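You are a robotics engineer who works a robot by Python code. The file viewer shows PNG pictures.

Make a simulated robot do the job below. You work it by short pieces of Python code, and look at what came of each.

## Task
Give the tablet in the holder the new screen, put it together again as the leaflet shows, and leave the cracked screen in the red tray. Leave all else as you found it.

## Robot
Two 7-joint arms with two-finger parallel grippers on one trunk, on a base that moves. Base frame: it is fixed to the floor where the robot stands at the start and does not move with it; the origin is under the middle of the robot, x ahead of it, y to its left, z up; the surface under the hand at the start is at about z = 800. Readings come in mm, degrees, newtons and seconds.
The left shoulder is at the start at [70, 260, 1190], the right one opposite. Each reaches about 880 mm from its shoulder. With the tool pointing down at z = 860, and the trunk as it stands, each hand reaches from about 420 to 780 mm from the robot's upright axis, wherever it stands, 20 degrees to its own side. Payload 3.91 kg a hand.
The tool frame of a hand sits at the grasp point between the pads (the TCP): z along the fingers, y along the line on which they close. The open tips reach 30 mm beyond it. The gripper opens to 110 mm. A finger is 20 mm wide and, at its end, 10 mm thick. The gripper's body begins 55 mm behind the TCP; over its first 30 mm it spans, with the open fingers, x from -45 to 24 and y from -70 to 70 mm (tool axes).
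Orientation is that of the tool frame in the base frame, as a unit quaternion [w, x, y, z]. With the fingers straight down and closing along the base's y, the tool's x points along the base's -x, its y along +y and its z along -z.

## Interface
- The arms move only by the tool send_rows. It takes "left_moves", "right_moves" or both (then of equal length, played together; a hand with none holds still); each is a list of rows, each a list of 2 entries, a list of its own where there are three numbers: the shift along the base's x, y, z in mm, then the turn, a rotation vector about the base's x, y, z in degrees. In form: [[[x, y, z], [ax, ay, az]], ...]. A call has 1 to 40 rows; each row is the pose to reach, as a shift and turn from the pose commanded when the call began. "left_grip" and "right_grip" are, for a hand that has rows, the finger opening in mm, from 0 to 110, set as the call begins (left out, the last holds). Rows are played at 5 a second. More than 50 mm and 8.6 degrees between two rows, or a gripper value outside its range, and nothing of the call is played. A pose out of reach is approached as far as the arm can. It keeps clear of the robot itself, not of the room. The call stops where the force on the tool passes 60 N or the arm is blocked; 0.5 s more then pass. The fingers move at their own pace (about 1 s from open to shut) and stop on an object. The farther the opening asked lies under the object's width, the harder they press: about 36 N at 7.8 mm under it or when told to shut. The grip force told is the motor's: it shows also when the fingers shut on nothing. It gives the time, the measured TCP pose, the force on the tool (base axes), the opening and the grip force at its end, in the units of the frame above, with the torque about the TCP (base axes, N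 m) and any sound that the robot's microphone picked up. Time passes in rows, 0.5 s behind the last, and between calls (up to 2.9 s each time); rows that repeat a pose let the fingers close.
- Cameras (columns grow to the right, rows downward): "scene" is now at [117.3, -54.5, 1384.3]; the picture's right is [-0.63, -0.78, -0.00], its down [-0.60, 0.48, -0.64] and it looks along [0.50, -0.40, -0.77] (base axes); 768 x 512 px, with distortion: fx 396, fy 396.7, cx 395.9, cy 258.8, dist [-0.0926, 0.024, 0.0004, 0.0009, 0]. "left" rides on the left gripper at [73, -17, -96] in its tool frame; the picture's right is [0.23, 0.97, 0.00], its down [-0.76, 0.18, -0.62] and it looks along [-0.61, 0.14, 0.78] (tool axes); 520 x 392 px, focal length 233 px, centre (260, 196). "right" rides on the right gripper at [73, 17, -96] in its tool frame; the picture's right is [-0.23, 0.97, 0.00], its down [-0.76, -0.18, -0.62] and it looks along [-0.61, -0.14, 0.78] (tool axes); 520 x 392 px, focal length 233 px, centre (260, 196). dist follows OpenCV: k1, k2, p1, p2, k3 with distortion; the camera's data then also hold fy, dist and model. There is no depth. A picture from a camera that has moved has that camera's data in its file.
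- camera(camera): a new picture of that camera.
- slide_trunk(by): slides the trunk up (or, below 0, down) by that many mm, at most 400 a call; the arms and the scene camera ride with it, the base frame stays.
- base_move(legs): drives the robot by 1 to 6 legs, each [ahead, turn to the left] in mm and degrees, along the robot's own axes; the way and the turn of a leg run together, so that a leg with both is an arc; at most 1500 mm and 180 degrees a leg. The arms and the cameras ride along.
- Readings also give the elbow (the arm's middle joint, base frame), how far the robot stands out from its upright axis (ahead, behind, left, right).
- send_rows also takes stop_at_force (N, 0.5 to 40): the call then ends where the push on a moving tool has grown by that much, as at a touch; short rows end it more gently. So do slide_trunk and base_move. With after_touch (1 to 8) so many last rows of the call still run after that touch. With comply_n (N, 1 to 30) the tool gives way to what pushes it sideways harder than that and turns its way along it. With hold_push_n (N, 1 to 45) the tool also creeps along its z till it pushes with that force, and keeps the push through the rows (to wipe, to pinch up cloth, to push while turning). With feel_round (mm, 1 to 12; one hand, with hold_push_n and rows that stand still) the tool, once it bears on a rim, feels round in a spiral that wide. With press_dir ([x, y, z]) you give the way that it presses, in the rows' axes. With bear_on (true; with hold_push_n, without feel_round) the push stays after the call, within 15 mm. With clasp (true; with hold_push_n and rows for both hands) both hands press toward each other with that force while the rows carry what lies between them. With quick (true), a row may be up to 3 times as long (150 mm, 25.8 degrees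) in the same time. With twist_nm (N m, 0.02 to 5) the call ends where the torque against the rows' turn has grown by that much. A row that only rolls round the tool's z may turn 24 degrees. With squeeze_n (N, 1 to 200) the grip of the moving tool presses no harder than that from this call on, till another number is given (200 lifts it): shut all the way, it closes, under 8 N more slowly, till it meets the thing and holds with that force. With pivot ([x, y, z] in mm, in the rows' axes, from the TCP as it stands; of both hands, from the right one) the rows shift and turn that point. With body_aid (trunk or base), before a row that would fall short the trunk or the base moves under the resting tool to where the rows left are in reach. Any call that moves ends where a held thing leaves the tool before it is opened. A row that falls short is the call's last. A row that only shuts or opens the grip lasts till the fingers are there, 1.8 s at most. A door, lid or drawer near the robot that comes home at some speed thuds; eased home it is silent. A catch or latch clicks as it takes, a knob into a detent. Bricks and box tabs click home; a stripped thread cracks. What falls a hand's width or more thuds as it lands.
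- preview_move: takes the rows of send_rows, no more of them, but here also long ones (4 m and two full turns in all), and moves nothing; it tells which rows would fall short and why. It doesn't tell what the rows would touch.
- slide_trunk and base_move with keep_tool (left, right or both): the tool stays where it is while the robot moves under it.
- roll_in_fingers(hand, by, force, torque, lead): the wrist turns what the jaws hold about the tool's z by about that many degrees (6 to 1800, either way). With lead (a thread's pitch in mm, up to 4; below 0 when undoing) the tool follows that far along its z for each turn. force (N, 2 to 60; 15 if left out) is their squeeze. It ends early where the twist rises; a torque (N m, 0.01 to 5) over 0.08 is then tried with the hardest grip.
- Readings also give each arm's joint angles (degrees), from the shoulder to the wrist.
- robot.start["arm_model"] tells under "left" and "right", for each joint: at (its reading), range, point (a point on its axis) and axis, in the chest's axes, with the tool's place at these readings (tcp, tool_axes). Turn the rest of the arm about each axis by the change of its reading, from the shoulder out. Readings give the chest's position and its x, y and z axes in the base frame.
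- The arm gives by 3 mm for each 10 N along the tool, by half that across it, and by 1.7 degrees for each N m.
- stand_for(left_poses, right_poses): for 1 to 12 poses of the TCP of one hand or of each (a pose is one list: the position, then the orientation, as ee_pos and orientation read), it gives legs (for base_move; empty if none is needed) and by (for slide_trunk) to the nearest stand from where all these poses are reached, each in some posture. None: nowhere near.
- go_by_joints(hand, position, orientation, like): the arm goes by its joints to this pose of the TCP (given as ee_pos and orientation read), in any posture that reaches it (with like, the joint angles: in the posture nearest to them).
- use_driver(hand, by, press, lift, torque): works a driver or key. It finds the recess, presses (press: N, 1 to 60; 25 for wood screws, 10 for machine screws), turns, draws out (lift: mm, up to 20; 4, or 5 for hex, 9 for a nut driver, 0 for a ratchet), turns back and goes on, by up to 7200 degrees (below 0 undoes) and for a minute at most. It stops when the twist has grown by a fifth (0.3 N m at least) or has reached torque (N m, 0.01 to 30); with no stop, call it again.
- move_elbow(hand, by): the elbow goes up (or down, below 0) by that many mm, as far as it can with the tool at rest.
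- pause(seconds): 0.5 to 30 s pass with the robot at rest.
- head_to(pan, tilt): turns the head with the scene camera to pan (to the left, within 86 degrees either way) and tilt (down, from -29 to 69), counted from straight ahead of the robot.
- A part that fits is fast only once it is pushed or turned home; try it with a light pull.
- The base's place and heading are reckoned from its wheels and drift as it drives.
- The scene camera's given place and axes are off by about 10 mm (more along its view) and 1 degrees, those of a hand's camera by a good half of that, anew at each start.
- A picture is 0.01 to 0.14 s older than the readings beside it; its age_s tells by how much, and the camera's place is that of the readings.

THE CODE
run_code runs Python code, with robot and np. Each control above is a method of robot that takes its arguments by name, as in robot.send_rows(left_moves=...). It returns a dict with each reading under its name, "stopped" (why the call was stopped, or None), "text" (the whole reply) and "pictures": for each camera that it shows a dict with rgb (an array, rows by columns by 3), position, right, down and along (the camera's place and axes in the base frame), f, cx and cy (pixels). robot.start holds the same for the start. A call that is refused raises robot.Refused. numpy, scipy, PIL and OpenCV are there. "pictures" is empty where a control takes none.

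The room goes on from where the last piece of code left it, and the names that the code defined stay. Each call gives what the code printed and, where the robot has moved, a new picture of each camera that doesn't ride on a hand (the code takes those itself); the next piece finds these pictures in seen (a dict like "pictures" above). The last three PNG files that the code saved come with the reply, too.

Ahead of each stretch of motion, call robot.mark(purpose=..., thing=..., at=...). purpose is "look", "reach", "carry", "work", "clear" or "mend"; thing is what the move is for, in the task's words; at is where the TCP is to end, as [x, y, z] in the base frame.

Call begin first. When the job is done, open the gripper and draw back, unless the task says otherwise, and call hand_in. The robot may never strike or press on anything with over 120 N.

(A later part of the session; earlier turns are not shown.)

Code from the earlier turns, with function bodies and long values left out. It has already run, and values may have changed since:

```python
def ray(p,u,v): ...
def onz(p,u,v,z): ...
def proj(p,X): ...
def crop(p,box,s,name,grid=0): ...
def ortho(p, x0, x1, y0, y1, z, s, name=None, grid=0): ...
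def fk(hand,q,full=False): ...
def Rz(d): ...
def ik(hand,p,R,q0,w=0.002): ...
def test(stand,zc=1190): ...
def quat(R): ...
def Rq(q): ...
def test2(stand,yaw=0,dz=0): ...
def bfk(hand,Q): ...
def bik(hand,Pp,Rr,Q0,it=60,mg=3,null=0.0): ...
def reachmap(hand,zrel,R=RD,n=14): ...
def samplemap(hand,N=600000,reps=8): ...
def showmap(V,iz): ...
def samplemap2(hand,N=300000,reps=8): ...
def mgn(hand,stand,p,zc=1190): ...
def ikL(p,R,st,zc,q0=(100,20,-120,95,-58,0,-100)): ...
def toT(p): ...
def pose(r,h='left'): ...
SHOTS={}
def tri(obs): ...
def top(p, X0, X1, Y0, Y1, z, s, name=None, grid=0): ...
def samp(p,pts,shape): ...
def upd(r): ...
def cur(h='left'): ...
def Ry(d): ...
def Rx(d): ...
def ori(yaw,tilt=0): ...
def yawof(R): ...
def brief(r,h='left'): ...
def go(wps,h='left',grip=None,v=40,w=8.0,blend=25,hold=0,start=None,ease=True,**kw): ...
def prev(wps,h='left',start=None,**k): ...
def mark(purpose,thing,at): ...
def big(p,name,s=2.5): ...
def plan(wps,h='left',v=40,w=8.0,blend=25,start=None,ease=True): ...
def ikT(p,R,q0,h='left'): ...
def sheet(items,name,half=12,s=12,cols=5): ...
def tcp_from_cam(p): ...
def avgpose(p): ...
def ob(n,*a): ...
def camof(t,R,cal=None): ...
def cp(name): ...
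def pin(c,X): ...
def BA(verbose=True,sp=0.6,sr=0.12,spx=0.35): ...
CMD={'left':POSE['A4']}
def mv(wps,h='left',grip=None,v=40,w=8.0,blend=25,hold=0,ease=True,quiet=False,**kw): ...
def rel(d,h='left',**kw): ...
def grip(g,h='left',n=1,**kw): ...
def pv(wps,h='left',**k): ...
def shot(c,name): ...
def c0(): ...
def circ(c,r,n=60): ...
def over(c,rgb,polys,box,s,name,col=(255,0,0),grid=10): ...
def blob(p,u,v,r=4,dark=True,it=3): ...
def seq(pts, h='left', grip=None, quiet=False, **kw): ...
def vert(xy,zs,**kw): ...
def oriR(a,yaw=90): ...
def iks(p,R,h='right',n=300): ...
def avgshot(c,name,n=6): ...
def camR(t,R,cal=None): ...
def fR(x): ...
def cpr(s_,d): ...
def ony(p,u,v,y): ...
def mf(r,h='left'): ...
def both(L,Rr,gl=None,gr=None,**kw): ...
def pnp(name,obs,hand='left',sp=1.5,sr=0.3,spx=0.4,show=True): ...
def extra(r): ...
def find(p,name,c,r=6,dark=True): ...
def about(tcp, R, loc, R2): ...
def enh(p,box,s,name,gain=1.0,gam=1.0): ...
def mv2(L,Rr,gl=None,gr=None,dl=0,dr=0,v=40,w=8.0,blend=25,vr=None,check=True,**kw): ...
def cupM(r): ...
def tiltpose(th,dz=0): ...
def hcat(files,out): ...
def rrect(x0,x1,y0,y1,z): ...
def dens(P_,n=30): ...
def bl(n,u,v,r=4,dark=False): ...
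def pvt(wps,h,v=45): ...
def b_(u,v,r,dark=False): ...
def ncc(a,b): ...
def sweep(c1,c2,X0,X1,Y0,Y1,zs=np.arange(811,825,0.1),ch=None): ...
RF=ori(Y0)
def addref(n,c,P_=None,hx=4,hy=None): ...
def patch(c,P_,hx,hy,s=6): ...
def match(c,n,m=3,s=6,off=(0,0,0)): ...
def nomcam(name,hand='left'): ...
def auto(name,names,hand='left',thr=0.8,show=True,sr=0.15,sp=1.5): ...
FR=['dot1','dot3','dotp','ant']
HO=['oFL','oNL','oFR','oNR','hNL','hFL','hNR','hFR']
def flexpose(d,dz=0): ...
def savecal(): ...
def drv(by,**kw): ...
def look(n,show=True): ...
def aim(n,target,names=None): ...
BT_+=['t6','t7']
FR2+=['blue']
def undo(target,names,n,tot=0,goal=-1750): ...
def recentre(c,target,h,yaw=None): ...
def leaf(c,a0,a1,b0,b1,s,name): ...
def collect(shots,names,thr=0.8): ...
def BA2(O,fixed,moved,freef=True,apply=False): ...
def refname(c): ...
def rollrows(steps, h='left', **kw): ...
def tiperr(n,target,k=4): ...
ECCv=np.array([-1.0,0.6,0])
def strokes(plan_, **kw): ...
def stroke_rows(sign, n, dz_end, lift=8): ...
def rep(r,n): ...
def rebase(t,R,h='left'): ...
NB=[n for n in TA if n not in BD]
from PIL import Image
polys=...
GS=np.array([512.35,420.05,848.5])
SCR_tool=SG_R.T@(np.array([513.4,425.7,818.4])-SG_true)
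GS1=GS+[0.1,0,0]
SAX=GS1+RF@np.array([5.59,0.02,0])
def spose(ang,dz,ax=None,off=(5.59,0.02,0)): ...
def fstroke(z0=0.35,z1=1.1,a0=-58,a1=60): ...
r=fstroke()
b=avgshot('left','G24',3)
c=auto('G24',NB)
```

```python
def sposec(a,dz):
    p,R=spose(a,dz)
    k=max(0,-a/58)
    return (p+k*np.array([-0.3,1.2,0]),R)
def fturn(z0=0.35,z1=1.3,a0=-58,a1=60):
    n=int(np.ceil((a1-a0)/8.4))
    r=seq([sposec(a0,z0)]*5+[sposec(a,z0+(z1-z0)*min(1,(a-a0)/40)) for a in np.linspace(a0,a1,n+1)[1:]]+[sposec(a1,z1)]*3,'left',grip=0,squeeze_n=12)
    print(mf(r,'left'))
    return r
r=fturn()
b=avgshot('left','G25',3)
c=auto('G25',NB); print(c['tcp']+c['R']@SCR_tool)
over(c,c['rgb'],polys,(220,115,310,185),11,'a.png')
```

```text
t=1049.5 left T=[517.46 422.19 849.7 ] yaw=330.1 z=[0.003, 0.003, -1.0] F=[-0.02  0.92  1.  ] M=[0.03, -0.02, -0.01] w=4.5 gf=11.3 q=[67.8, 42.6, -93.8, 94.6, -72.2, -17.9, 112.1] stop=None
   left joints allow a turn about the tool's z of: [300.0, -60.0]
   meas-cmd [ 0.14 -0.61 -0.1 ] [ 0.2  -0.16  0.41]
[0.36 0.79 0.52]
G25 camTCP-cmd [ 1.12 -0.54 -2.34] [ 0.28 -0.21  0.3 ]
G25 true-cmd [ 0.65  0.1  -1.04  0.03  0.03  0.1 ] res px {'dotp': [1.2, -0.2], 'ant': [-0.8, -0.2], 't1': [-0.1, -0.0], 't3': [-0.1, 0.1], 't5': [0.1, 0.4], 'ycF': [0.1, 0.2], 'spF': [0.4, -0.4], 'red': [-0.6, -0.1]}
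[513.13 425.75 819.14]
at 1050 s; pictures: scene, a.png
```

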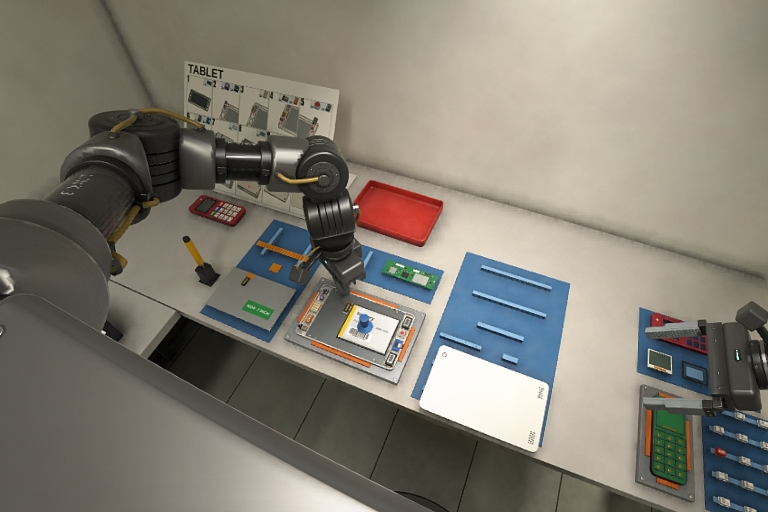

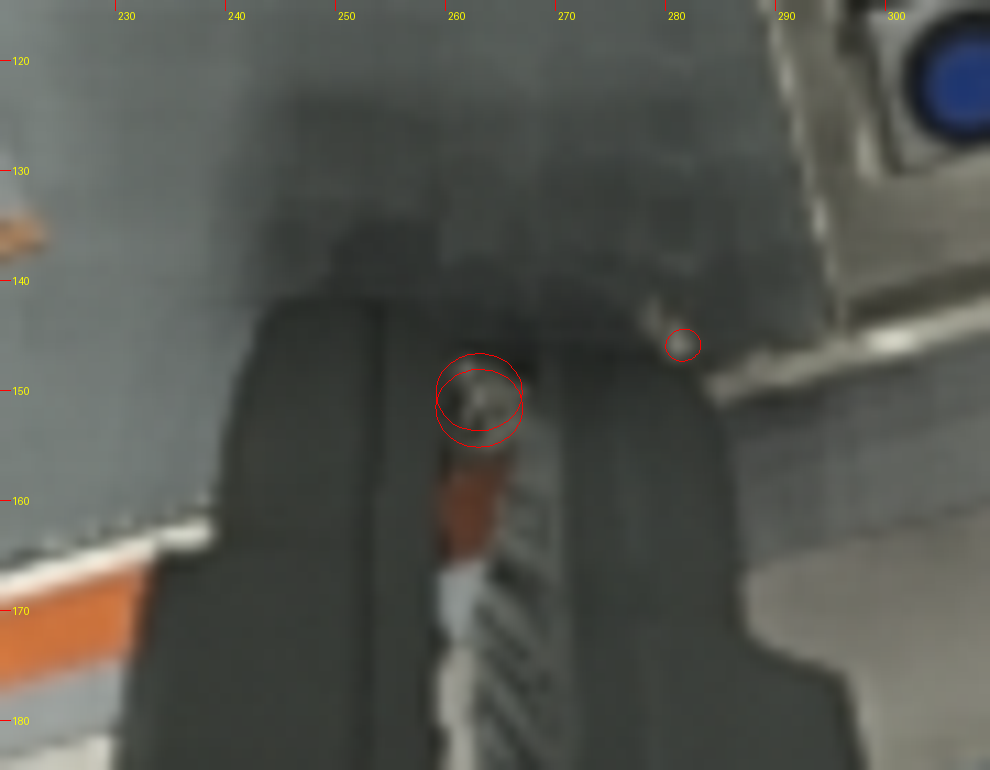

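```python
r=seq([spose(60,z) for z in (2.0,2.8,3.5,3.5,3.5,3.5)],'left')
print(mf(r,'left'))
b=avgshot('left','G26',3)
c=auto('G26',NB); print(c['tcp']+c['R']@SCR_tool)
over(c,c['rgb'],polys,(220,115,310,185),11,'a.png')
```

```text
(cmd reset from reading)
t=1051.1 left T=[517.38 422.31 852.2 ] yaw=329.9 z=[0.001, 0.003, -1.0] F=[-0.02  0.41 -0.4 ] M=[0.01, -0.03, -0.02] w=0.0 gf=27.9 q=[69.3, 42.7, -95.6, 95.1, -71.5, -17.0, 112.7] stop=stopped in row 6 (left hand): the held thing left the tool; the commanded pose is now the measured one
   left joints allow a turn about the tool's z of: [300.0, -60.0]
   stopped in row 6 (left hand): the held thing left the tool; the commanded pose is now the measured one
   meas-cmd [0. 0. 0.] [ 0.15 -0.06  0.25]
[0.5  0.43 0.48]
G26 camTCP-cmd [-0.19 -0.85 -1.79] [ 0.14 -0.21  0.22]
G26 true-cmd [ 1.27 -0.01 -1.27  0.01 -0.04  0.03] res px {'dotp': [1.4, -0.1], 'ant': [-0.6, -0.2], 't1': [-0.2, -0.1], 't3': [-0.1, 0.1], 't5': [-0.0, 0.1], 'ycF': [0.1, 0.2], 't7': [0.9, 0.4], 'spF': [0.1, -0.4], 'red': [-0.9, -0.1]}
[513.85 425.15 821.3 ]
at 1051 s; pictures: scene, a.png
```

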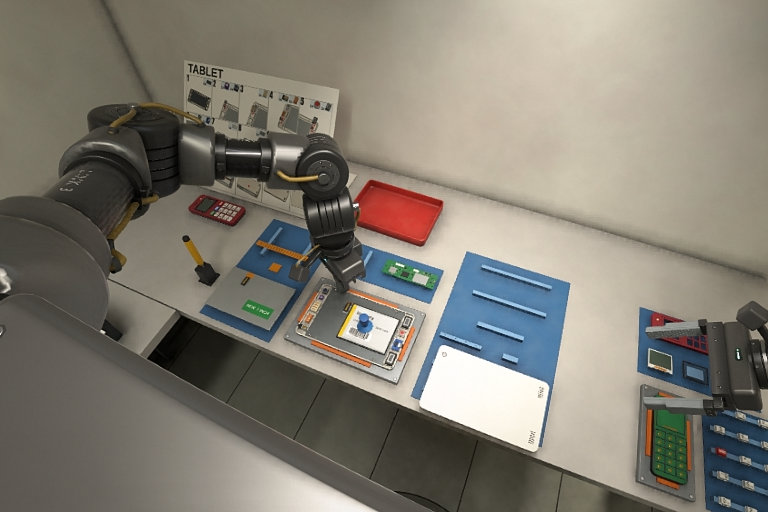

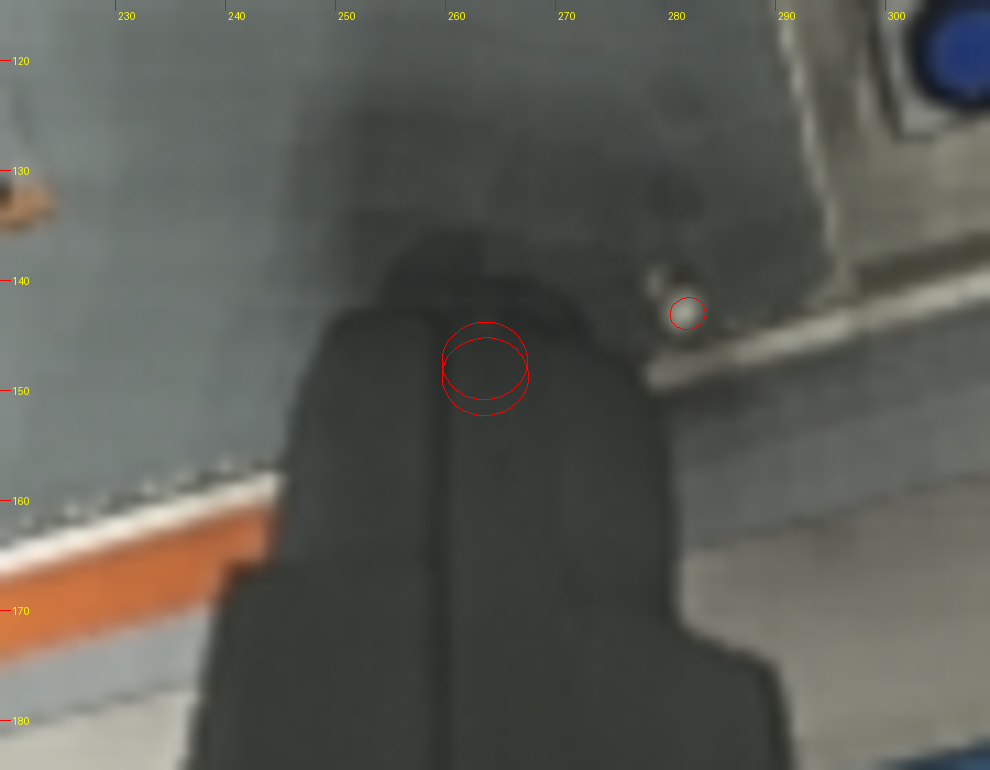

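```python
r=seq([spose(60,3.5)]*3,'left',grip=10)
b=avgshot('left','G27',4)
c=auto('G27',NB); print(c['tcp']+c['R']@SCR_tool)
over(c,c['rgb'],polys,(220,115,310,185),11,'a.png')
crop(SHOTS['G27'],(240,130,290,175),20,'b.png')
```

```text
t=1052.0 left T=[516.3  422.52 852.  ] yaw=329.9 z=[0.001, 0.003, -1.0] F=[-0.08  1.14  0.4 ] M=[0.01, 0.04, -0.01] w=10.1 gf=0.1 q=[69.3, 42.7, -95.6, 95.0, -71.4, -17.0, 112.6] stop=None
   left joints allow a turn about the tool's z of: [300.0, -60.0]
   meas-cmd [-1.02 -0.27  0.  ] [ 0.15 -0.06  0.25]
G27 camTCP-cmd [ 1.6   0.72 -1.27] [ 0.1  -0.13  0.26]
G27 true-cmd [ 1.13  0.37 -1.39  0.01 -0.04  0.02] res px {'dotp': [1.3, -0.2], 'ant': [-0.5, -0.2], 't1': [-0.2, -0.1], 't3': [-0.2, 0.1], 't5': [-0.0, 0.2], 'ycF': [0.1, 0.2], 't7': [0.9, 0.4], 'spF': [0.1, -0.4], 'red': [-1.0, -0.1]}
[513.65 426.02 820.99]
at 1052 s; pictures: scene, a.png, b.png
```

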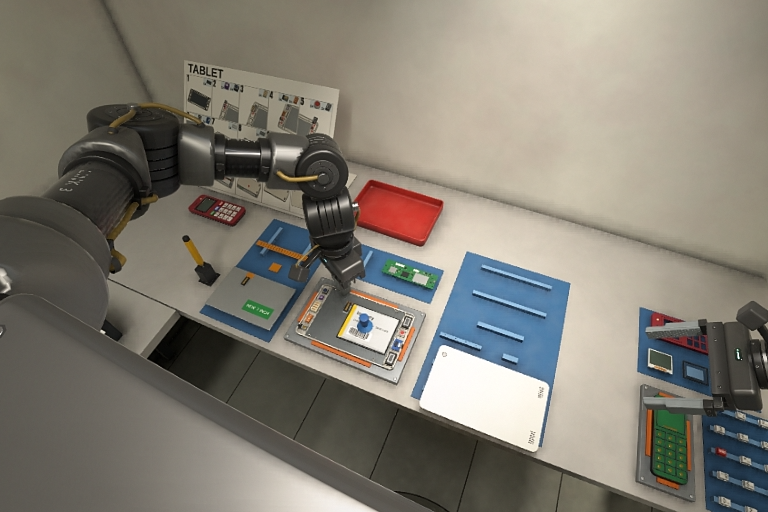

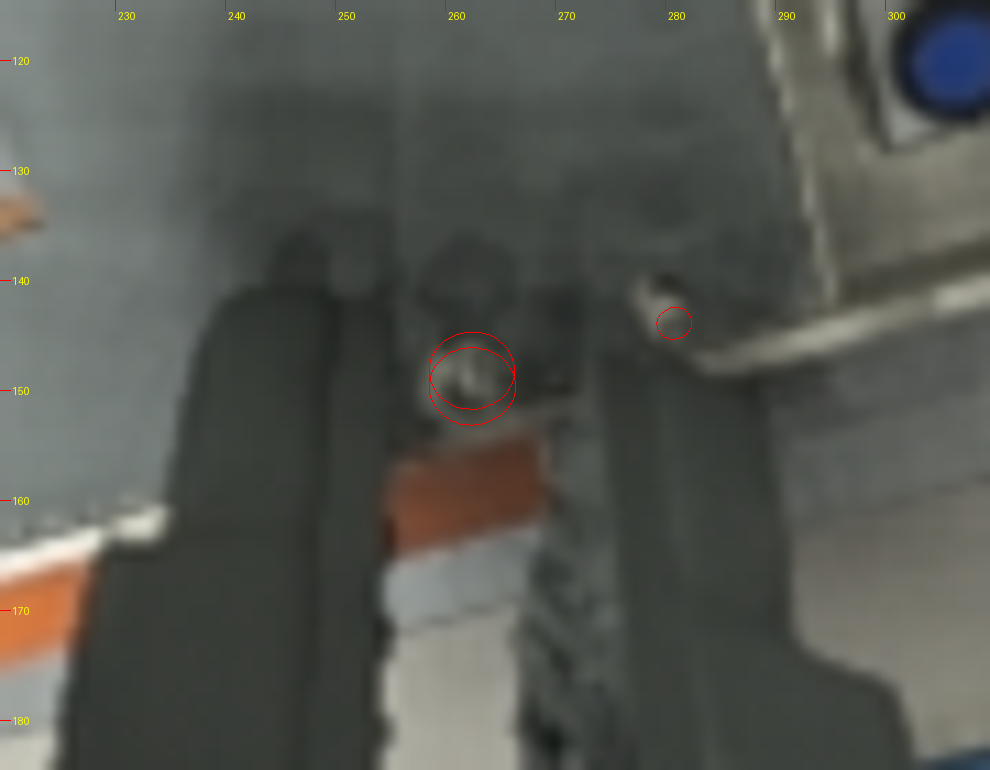

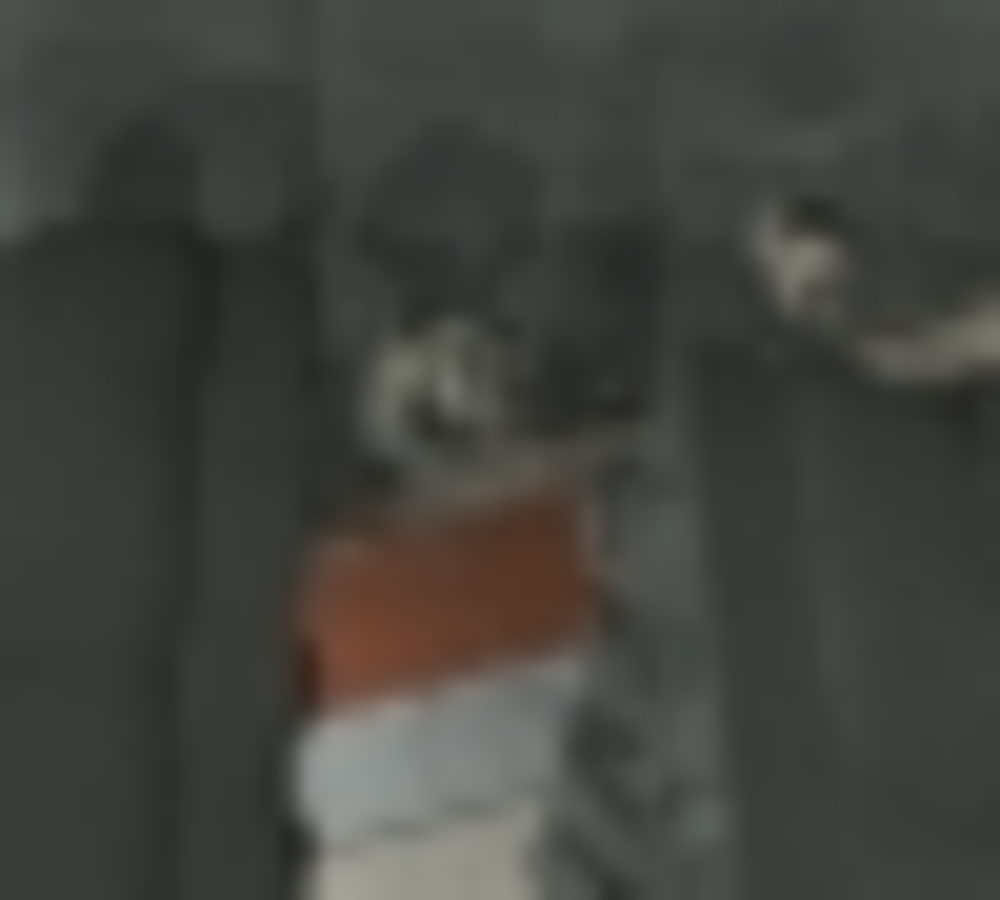

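```python
print(CMD['left'][0],spose(60,3.5)[0])
r=robot.pause(seconds=0.6); F0=mf(r,'left'); print('baseline',F0)
def sp60(z,d=(-0.2,-0.2)): 
    p,R=spose(60,z); return (p+[d[0],d[1],0],R)
r=seq([sp60(z) for z in (2.4,1.4,0.6,0.4,0.4,0.4,0.4)],'left')
print(mf(r,'left'))
b=avgshot('left','G28',4)
c=auto('G28',NB); print(c['tcp']+c['R']@SCR_tool)
over(c,c['rgb'],polys,(220,115,310,185),11,'a.png')
```

```text
[517.32 422.8  852.  ] [517.32 422.8  852.  ]
baseline [-0.01  0.07  0.12]
t=1054.1 left T=[517.22 423.05 848.5 ] yaw=329.9 z=[0.001, 0.003, -1.0] F=[ 1.06 -0.31  0.4 ] M=[0.02, 0.01, -0.02] w=10.1 gf=0.1 q=[69.0, 42.6, -95.6, 94.7, -71.1, -17.1, 112.3] stop=None
   left joints allow a turn about the tool's z of: [300.0, -60.0]
   meas-cmd [ 0.1   0.46 -0.4 ] [ 0.15 -0.06  0.25]
[0.42 0.01 0.3 ]
G28 camTCP-cmd [ 0.83 -0.51 -1.53] [ 0.2  -0.12  0.21]
G28 true-cmd [ 1.21  0.07 -1.29  0.02 -0.03  0.01] res px {'dotp': [1.3, -0.1], 'ant': [-0.6, -0.2], 't1': [-0.2, -0.0], 't3': [-0.2, 0.1], 't5': [-0.0, 0.2], 'ycF': [0.1, 0.2], 't7': [0.7, 0.3], 'spF': [0.1, -0.4], 'red': [-1.0, -0.1]}
[513.53 425.53 817.98]
at 1054 s; pictures: scene, a.png
```

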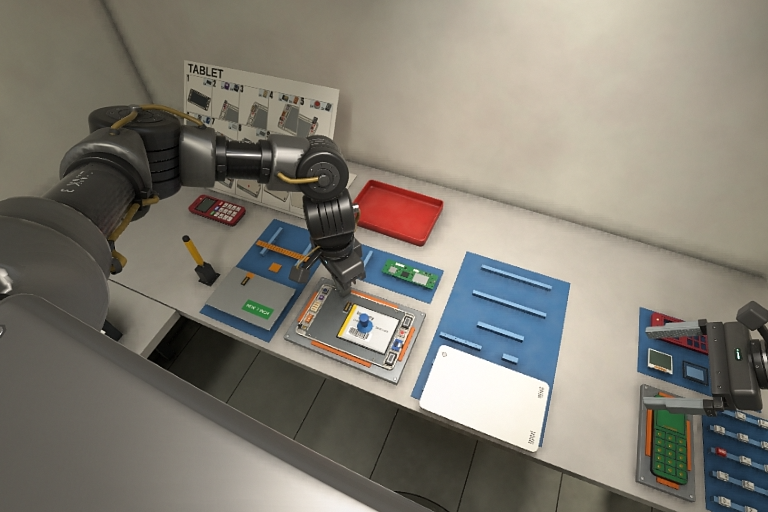

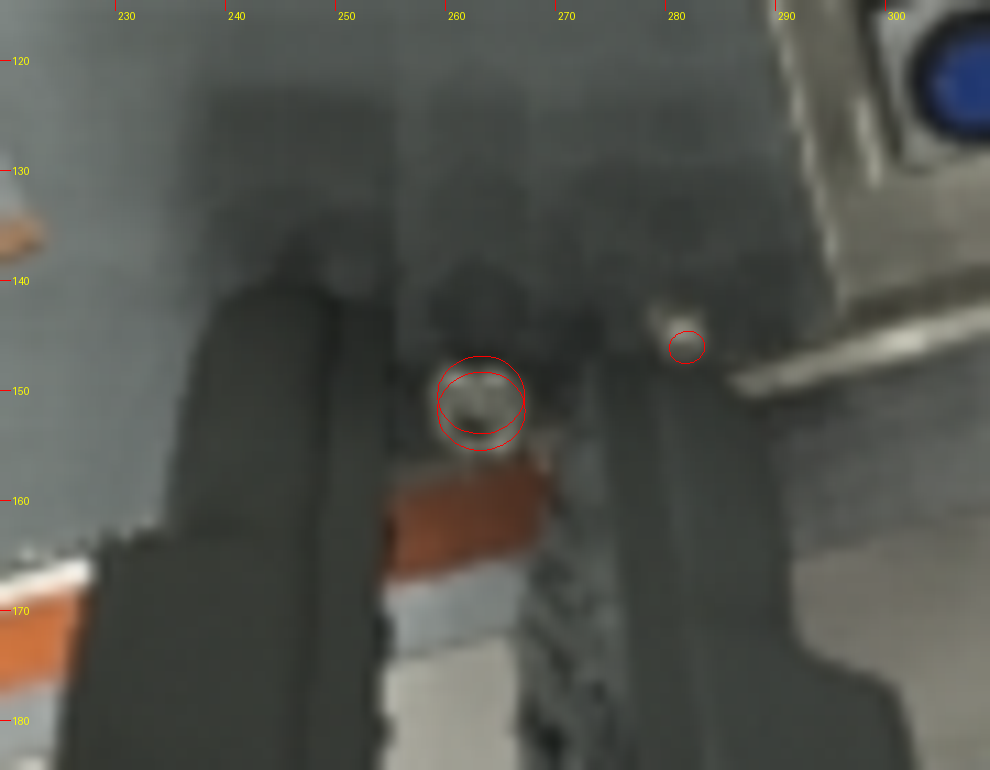

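```python
r=seq([sp60(z) for z in (-0.4,-0.4,-0.4,-0.4)],'left')
print(mf(r,'left'))
b=avgshot('left','G29',3)
c=auto('G29',NB); print(c['tcp']+c['R']@SCR_tool)
```

```text
t=1055.0 left T=[517.34 423.13 848.  ] yaw=329.9 z=[0.004, 0.002, -1.0] F=[-0.18  0.14  1.6 ] M=[-0.02, -0.02, 0.0] w=10.0 gf=0.1 q=[68.9, 42.6, -95.6, 94.5, -71.0, -17.1, 112.2] stop=None
   left joints allow a turn about the tool's z of: [300.0, -60.0]
   meas-cmd [ 0.22  0.53 -0.1 ] [ 0.09 -0.21  0.25]
[-0.19  0.15  1.4 ]
G29 camTCP-cmd [ 0.99 -0.41 -1.2 ] [ 0.2  -0.14  0.24]
G29 true-cmd [ 1.37  0.15 -1.02  0.01 -0.05  0.04] res px {'dotp': [1.4, -0.2], 'ant': [-0.6, -0.2], 't1': [-0.2, -0.1], 't3': [-0.1, 0.1], 't5': [0.0, 0.2], 'ycF': [0.0, 0.2], 't7': [0.8, 0.3], 'spF': [0.1, -0.4], 'red': [-0.9, -0.1]}
[513.7  425.6  817.45]
at 1055 s; pictures: scene
```

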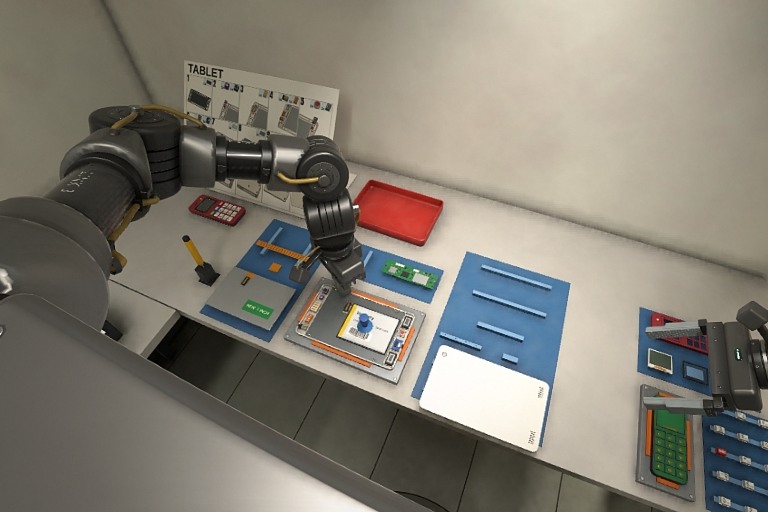

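```python
r=seq([sp60(-0.05,(-0.4,-0.2))]*5,'left',grip=0,squeeze_n=20)
print(mf(r,'left'))
r=seq([sp60(z,(-0.4,-0.2)) for z in (1.0,1.8,1.8,1.8)],'left')
print(mf(r,'left'))
b=avgshot('left','G30',3)
c=auto('G30',NB); print(c['tcp']+c['R']@SCR_tool)
over(c,c['rgb'],polys,(220,115,310,185),11,'a.png')
```

```text
t=1056.6 left T=[517.14 423.17 848.1 ] yaw=329.9 z=[0.005, 0.004, -1.0] F=[-0.47 -0.31  0.7 ] M=[-0.03, 0.01, -0.01] w=4.8 gf=22.5 q=[68.9, 42.6, -95.6, 94.7, -71.0, -17.3, 112.3] stop=None
   left joints allow a turn about the tool's z of: [300.0, -60.0]
   meas-cmd [ 0.23  0.57 -0.35] [ 0.25 -0.27  0.25]
[ 0.28 -0.08  0.67]
t=1057.5 left T=[517.69 422.86 850.  ] yaw=329.9 z=[0.005, 0.002, -1.0] F=[ 2.18  0.18 -1.2 ] M=[0.01, -0.07, -0.02] w=4.8 gf=22.0 q=[69.0, 42.8, -95.5, 95.2, -71.2, -17.4, 112.6] stop=None
   left joints allow a turn about the tool's z of: [300.0, -60.0]
   meas-cmd [ 0.77  0.26 -0.3 ] [ 0.14 -0.31  0.25]
[ 2.82  0.33 -1.35]
G30 camTCP-cmd [ 1.37  0.3  -1.96] [ 0.17 -0.4   0.16]
G30 true-cmd [ 1.35 -0.06 -2.47  0.04  0.07 -0.06] res px {'dotp': [1.1, -0.2], 'ant': [-0.8, 0.1], 't1': [0.1, -0.1], 't3': [0.0, 0.0], 't5': [-0.1, 0.5], 'ycF': [0.3, 0.1], 'spF': [0.1, -0.6], 'red': [-0.4, -0.0]}
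[513.42 425.41 818.21]
at 1058 s; pictures: scene, a.png
```

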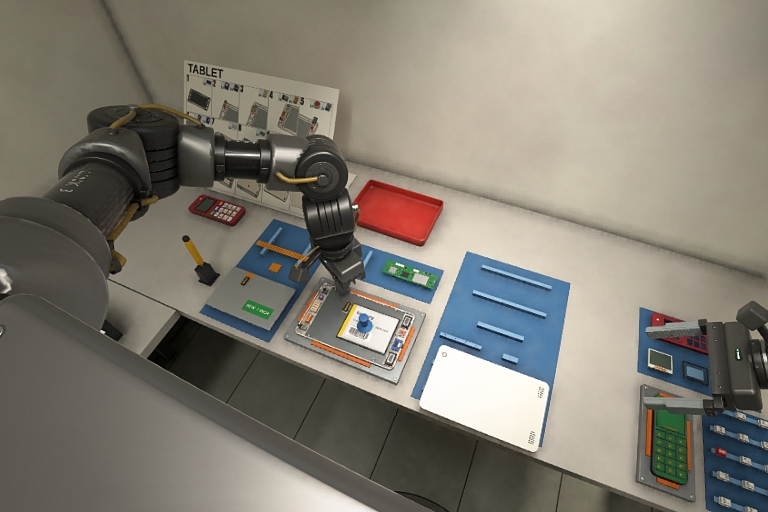

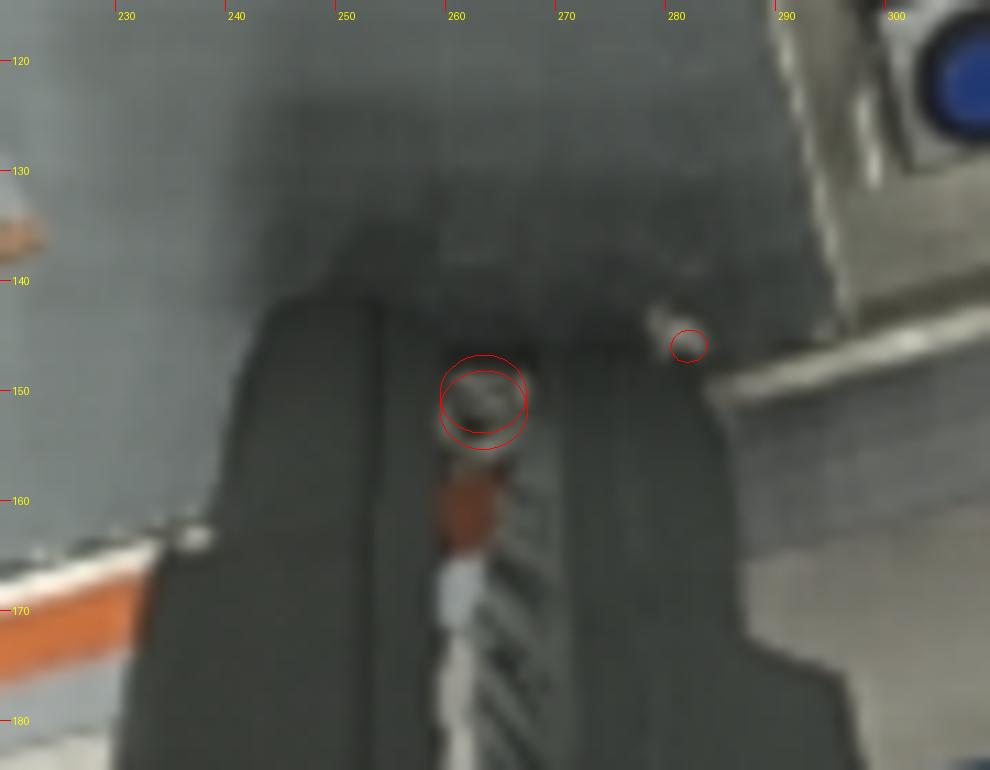

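```python
r=seq([sp60(z,(0.2,-0.2)) for z in (1.5,1.5,1.5,1.5)],'left')
print(mf(r,'left'))
```

```text
t=1058.4 left T=[516.56 423.8  850.3 ] yaw=329.9 z=[0.003, 0.003, -1.0] F=[ 0.82  0.04 -1.2 ] M=[0.0, 0.02, 0.0] w=4.8 gf=22.4 q=[68.9, 42.7, -95.5, 94.9, -71.2, -17.2, 112.4] stop=None
   left joints allow a turn about the tool's z of: [300.0, -60.0]
   meas-cmd [-0.96  1.2   0.3 ] [ 0.2  -0.16  0.25]
[ 0.5  -0.22 -1.17]
at 1058 s; pictures: scene
```

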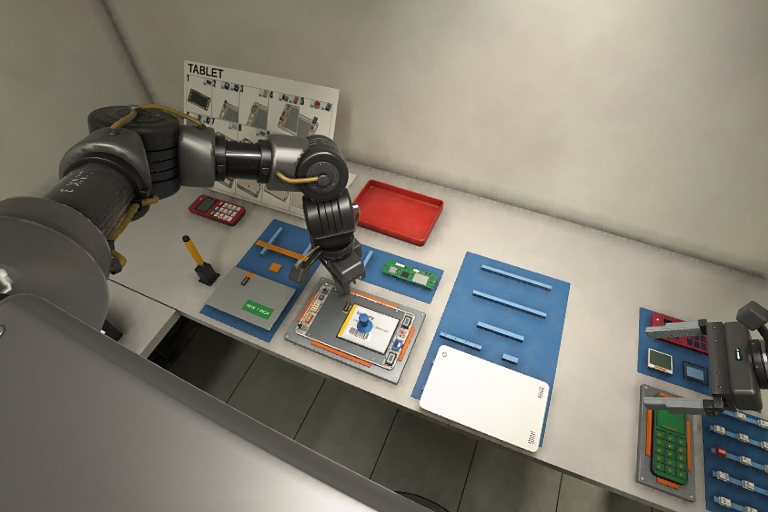

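```python
def sp(a,dz):
    p,R=spose(a,dz)
    d=np.array([-0.3,1.1,0])*max(0,-a/58)+np.array([0.2,-0.2,0])*max(0,a/60)
    return (p+d,R)
def fcycle(zg=0.1,a0=-60,a1=60,test=1.6):
    n=int(np.ceil((a1-a0)/8.4))
    seq([sp(a1,zg+0.2)],'left',quiet=True)
    r=seq([sp(a1,zg+0.3)]*2+[sp(a,zg+0.5) for a in np.linspace(a1,a0,n+1)[1:]]+[sp(a0,zg)]*2,'left',grip=10,quiet=True)
    print('back',mf(r,'left'),r['stopped'])
    r=seq([sp(a0,zg)]*4+[sp(a,zg+0.25*min(1,(a-a0)/40)) for a in np.linspace(a0,a1,n+1)[1:]]+[sp(a1,zg+0.25),sp(a1,zg+1)]+[sp(a1,zg+test)]*4,'left',grip=0,squeeze_n=25)
    print(mf(r,'left'))
    return r
r=fcycle()
b=avgshot('left','G31',3)
c=auto('G31',NB); print(c['tcp']+c['R']@SCR_tool)
over(c,c['rgb'],polys,(220,115,310,185),11,'a.png')
```

```text
back None None
t=1068.7 left T=[515.56 422.88 849.1 ] yaw=329.7 z=[0.002, 0.005, -1.0] F=[-0.92 -0.53 -2.2 ] M=[0.05, -0.02, 0.01] w=4.6 gf=21.8 q=[68.9, 42.5, -95.4, 94.5, -71.4, -17.1, 112.3] stop=None
   left joints allow a turn about the tool's z of: [300.0, -60.0]
   meas-cmd [-1.96  0.28 -1.1 ] [ 0.3  -0.12  0.09]
[-0.8  -0.53 -1.79]
G31 camTCP-cmd [ 0.84 -0.49 -2.49] [ 0.27 -0.01  0.09]
G31 true-cmd [ 0.87 -0.27 -2.35  0.05  0.03 -0.13] res px {'dotp': [1.2, -0.2], 'ant': [-0.8, 0.1], 't1': [0.0, -0.1], 't3': [0.0, 0.1], 't5': [0.0, 0.4], 'ycF': [0.2, 0.1], 'spF': [-0.0, -0.6], 'red': [-0.3, -0.1]}
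[513.56 425.21 818.23]
at 1069 s; pictures: scene, a.png
```

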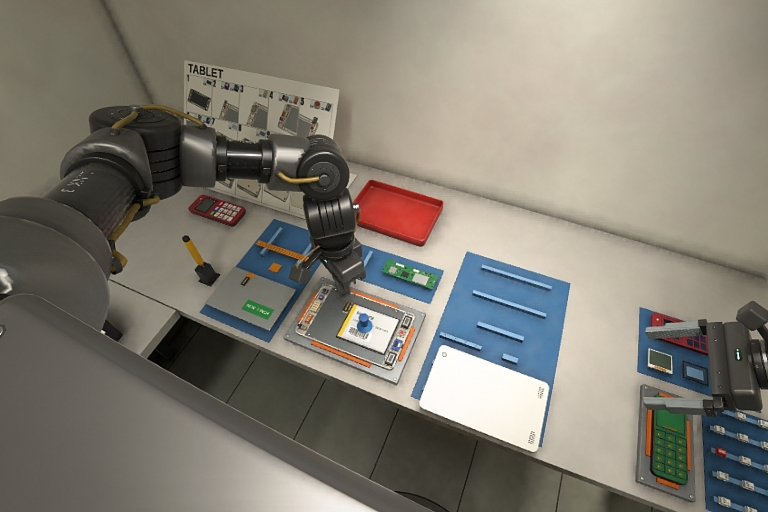

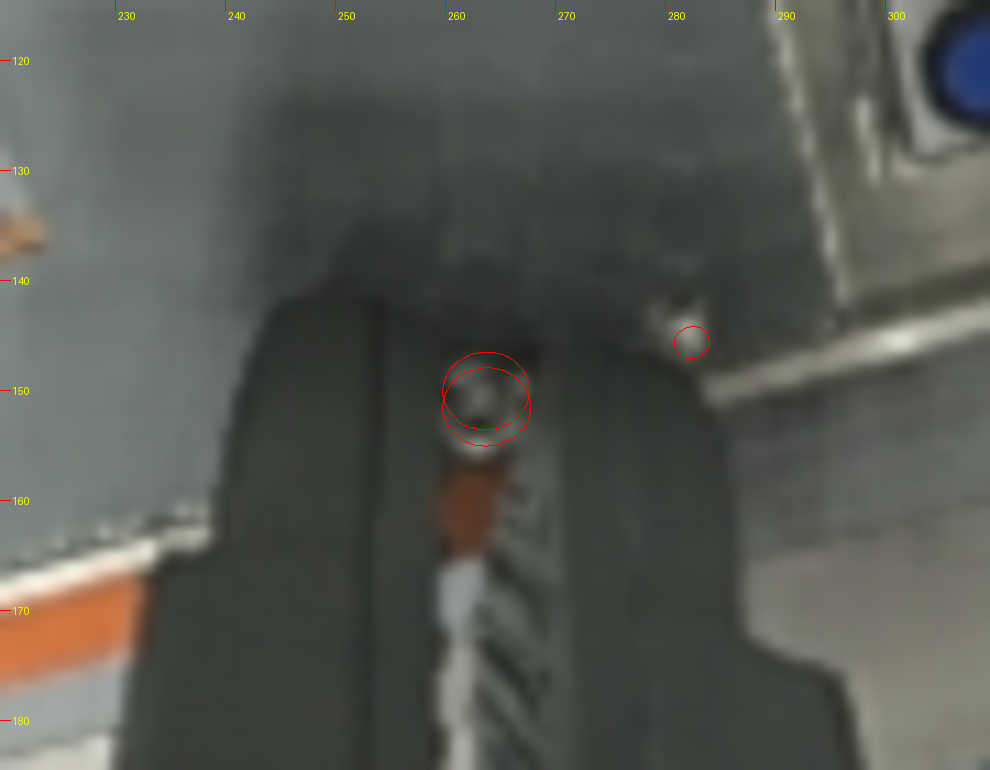

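```python
R60=ori(329.65); ty=R60[:,1]; print(ty)
def st(dz,s): 
    p,R=sp(60,dz); return (p+s*ty,R)
mark('look','screw',st(1.5,8)[0])
seq([sp(60,0.4)]*2,'left',quiet=True)
r=seq([sp(60,0.4)]*2+[st(3,0),st(4,2),st(4,6),st(3.6,8),st(2.8,8),st(2.8,8),st(2.8,8),st(2.8,8)],'left',grip=10,quiet=True); print(2.8,mf(r,'left'))
for z in (1.6,0.8):
    r=seq([st(z,8)]*4,'left',quiet=True); f=mf(r,'left'); print(z,f)
    if f[2]>1.2: break
```

```text
[0.51 0.86 0.  ]
2.8 [-0.54  0.13  2.45]
1.6 [-0.23  0.74  5.35]
at 1073 s; pictures: scene
```

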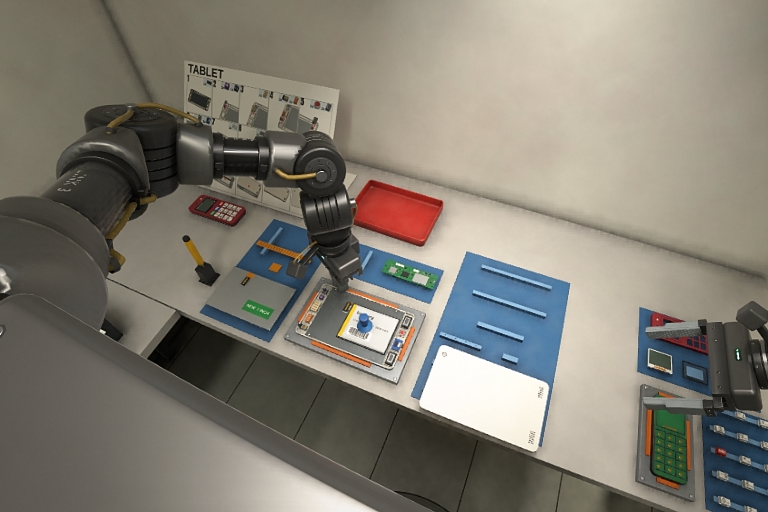

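```python
mark('mend','screw',sp(60,1.6)[0])
def fturn2(zg=0.15,a0=-60,a1=60,test=1.7):
    n=int(np.ceil((a1-a0)/8.4))
    r=seq([sp(a0,zg)]*4+[sp(a,zg+0.25*min(1,(a-a0)/40)) for a in np.linspace(a0,a1,n+1)[1:]]+[sp(a1,zg+0.25),sp(a1,zg+1)]+[sp(a1,zg+test)]*4,'left',grip=0,squeeze_n=25)
    print(mf(r,'left')); return r
A=np.linspace(60,-60,16)[1:]
pts=[st(4.8,8),st(5,4),st(5,0)]+[sp(a,max(0.6,5-(60-a)/20)) for a in A]+[sp(-60,0.15)]*2
r=seq(pts,'left',grip=10)
b=avgshot('left','G32',3)
c=auto('G32',NB); print(c['tcp']+c['R']@SCR_tool)
over(c,c['rgb'],polys,(220,115,310,185),11,'a.png')
r=fturn2()
```

```text
t=1076.7 left T=[507.2  425.46 848.1 ] yaw=209.9 z=[-0.004, -0.002, -1.0] F=[-0.2   0.04  0.1 ] M=[-0.01, 0.01, -0.02] w=9.2 gf=0.0 q=[76.2, 42.2, -109.5, 97.7, -62.6, -13.6, -3.7] stop=None
   left joints allow a turn about the tool's z of: [180.0, -180.0]
   meas-cmd [-0.13  1.43 -0.55] [-0.12  0.23  0.28]
G32 camTCP-cmd [-0.15 -0.98 -2.9 ] [-0.18  0.2   0.3 ]
G32 true-cmd [ 0.81 -0.05  0.48  0.    0.01 -0.03] res px {'dot1': [-0.2, -0.1], 'dot3': [-0.1, -0.1], 'dotp': [-0.1, -0.4], 'ant': [0.5, 0.9]}
[513.01 426.73 819.51]
t=1082.3 left T=[517.16 424.29 850.4 ] yaw=329.7 z=[0.005, 0.004, -1.0] F=[-0.59 -1.41  0.5 ] M=[-0.0, -0.02, 0.02] w=4.5 gf=22.0 q=[69.0, 42.7, -95.3, 94.9, -71.4, -17.2, 112.3] stop=None
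   left joints allow a turn about the tool's z of: [300.0, -60.0]
   meas-cmd [-0.35  1.69  0.05] [ 0.25 -0.27  0.09]
[-0.21 -0.59 -0.43]
at 1082 s; pictures: scene, a.png
```

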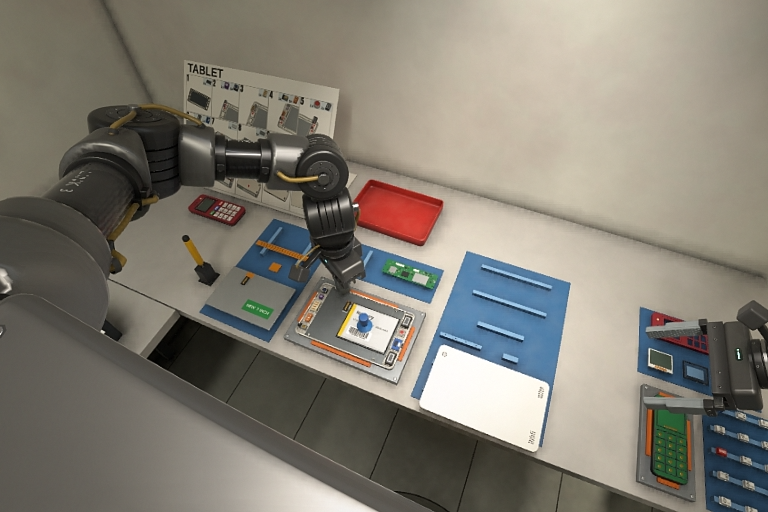

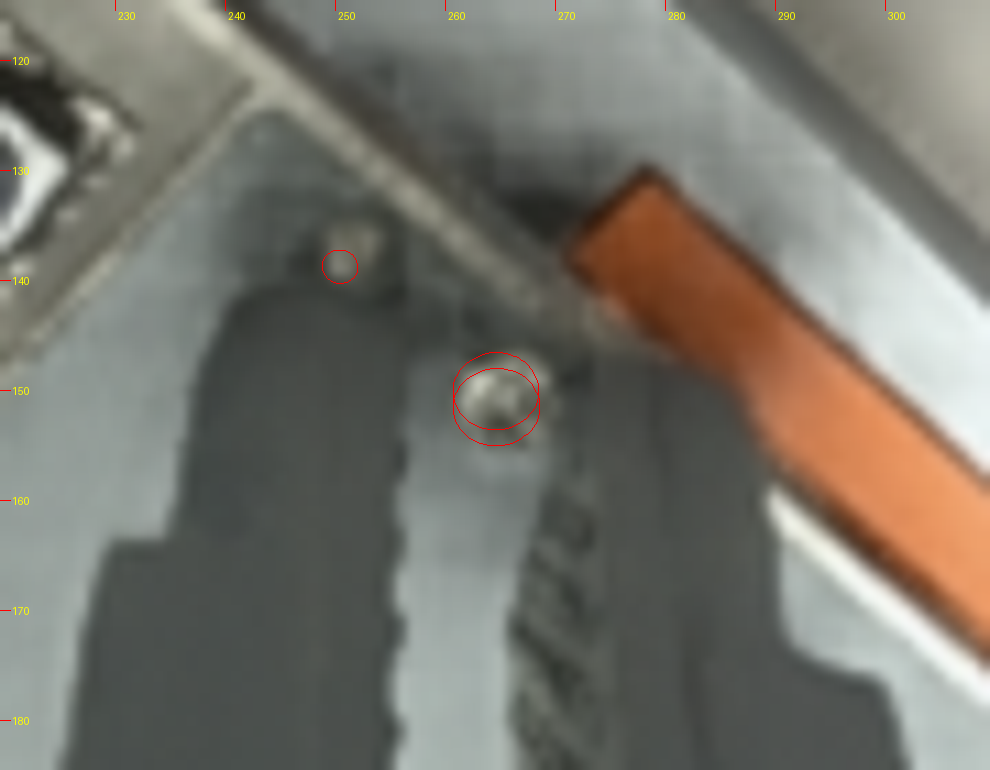

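```python
r=robot.pause(seconds=0.6); print(mf(r,'left')); print(brief(r,'left'))
b=avgshot('left','G33',6)
c=auto('G33',NB); print(c['tcp']+c['R']@SCR_tool)
fs=[]
for n in ('G21','G25','G30','G31','G33'):
    enh(SHOTS[n],(250,135,290,170),9,n+'.png',gain=1.8); fs.append(n+'.png')
hcat(fs,'a.png')
```

```text
[-0.42 -0.22 -0.15]
t=1082.9 left T=[517.16 424.29 850.4 ] yaw=329.7 z=[0.005, 0.004, -1.0] F=[-0.71  0.04 -0.4 ] M=[-0.01, -0.02, 0.01] w=4.5 gf=21.8 q=[69.0, 42.7, -95.3, 94.8, -71.4, -17.2, 112.2] stop=None
None
G33 camTCP-cmd [ 1.71 -0.62 -2.5 ] [ 0.16 -0.17  0.07]
G33 true-cmd [ 1.16 -0.32 -2.48  0.    0.09 -0.15] res px {'dotp': [1.0, -0.8], 'ant': [-0.5, 0.7], 't1': [0.0, -0.2], 't3': [0.0, 0.0], 't5': [-0.1, 0.4], 'ycF': [0.3, 0.0], 'spF': [0.1, -0.6], 'red': [-0.4, 0.0]}
[513.82 425.14 818.25]
at 1083 s; pictures: scene, a.png
```

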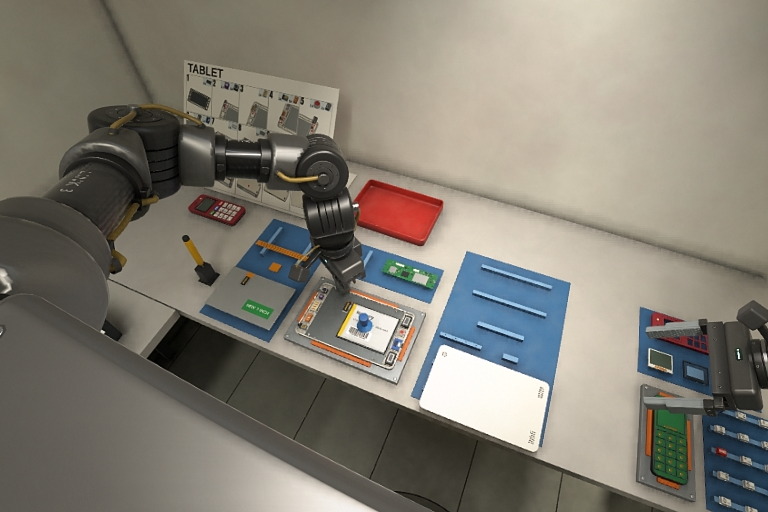

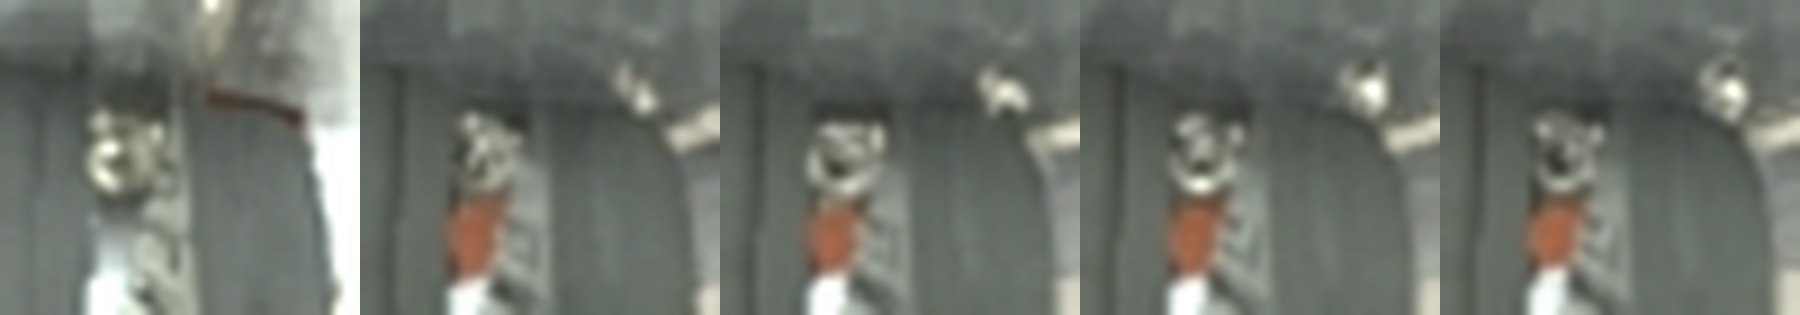

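```python
r=seq([sp(60,z) for z in (2.6,3.6,4.6,4.6,4.6,4.6)],'left')
print(mf(r,'left'))
b=avgshot('left','G34',6)
c=auto('G34',NB); print(c['tcp']+c['R']@SCR_tool)
c_=auto('G34',FR+FR2); c_=auto('G34',BT_)
fs=[]
for n in ('G27','G33','G34'):
    enh(SHOTS[n],(240,125,300,175),10,n+'.png',gain=1.8); fs.append(n+'.png')
hcat(fs,'a.png')
```

```text
t=1084.2 left T=[517.34 422.11 853.2 ] yaw=329.7 z=[0.005, 0.004, -1.0] F=[-0.22  0.96 -1.7 ] M=[0.02, -0.02, -0.02] w=4.5 gf=22.5 q=[69.2, 42.8, -95.2, 95.2, -71.8, -17.1, 112.5] stop=None
   left joints allow a turn about the tool's z of: [300.0, -60.0]
   meas-cmd [-0.18 -0.49  0.1 ] [ 0.25 -0.27  0.09]
[-0.09  0.16 -1.79]
G34 camTCP-cmd [ 0.34 -0.08 -3.03] [ 0.15 -0.26  0.02]
G34 true-cmd [ 1.05 -0.29 -4.52  0.05  0.2  -0.16] res px {'dotp': [1.0, -0.8], 'ant': [-0.5, 1.0], 't1': [0.1, -0.2], 't3': [0.2, 0.1], 't5': [-0.5, 0.6], 'ycF': [0.5, -0.1], 'spF': [0.2, -0.8], 'red': [-0.7, -0.0]}
[513.66 425.2  818.97]
G34 true-cmd [ 0.8  -0.26 -3.99  0.04 -0.01 -0.15] res px {'dotp': [0.9, -0.8], 'ant': [-0.5, 1.2], 'red': [-0.1, -0.2]}
G34 true-cmd [ 0.79 -0.09 -4.45  0.04  0.07  0.12] res px {'t1': [-0.1, -0.4], 't3': [0.1, -0.0], 't5': [-0.3, 0.4], 'ycF': [0.4, -0.1]}
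at 1084 s; pictures: scene, a.png
```

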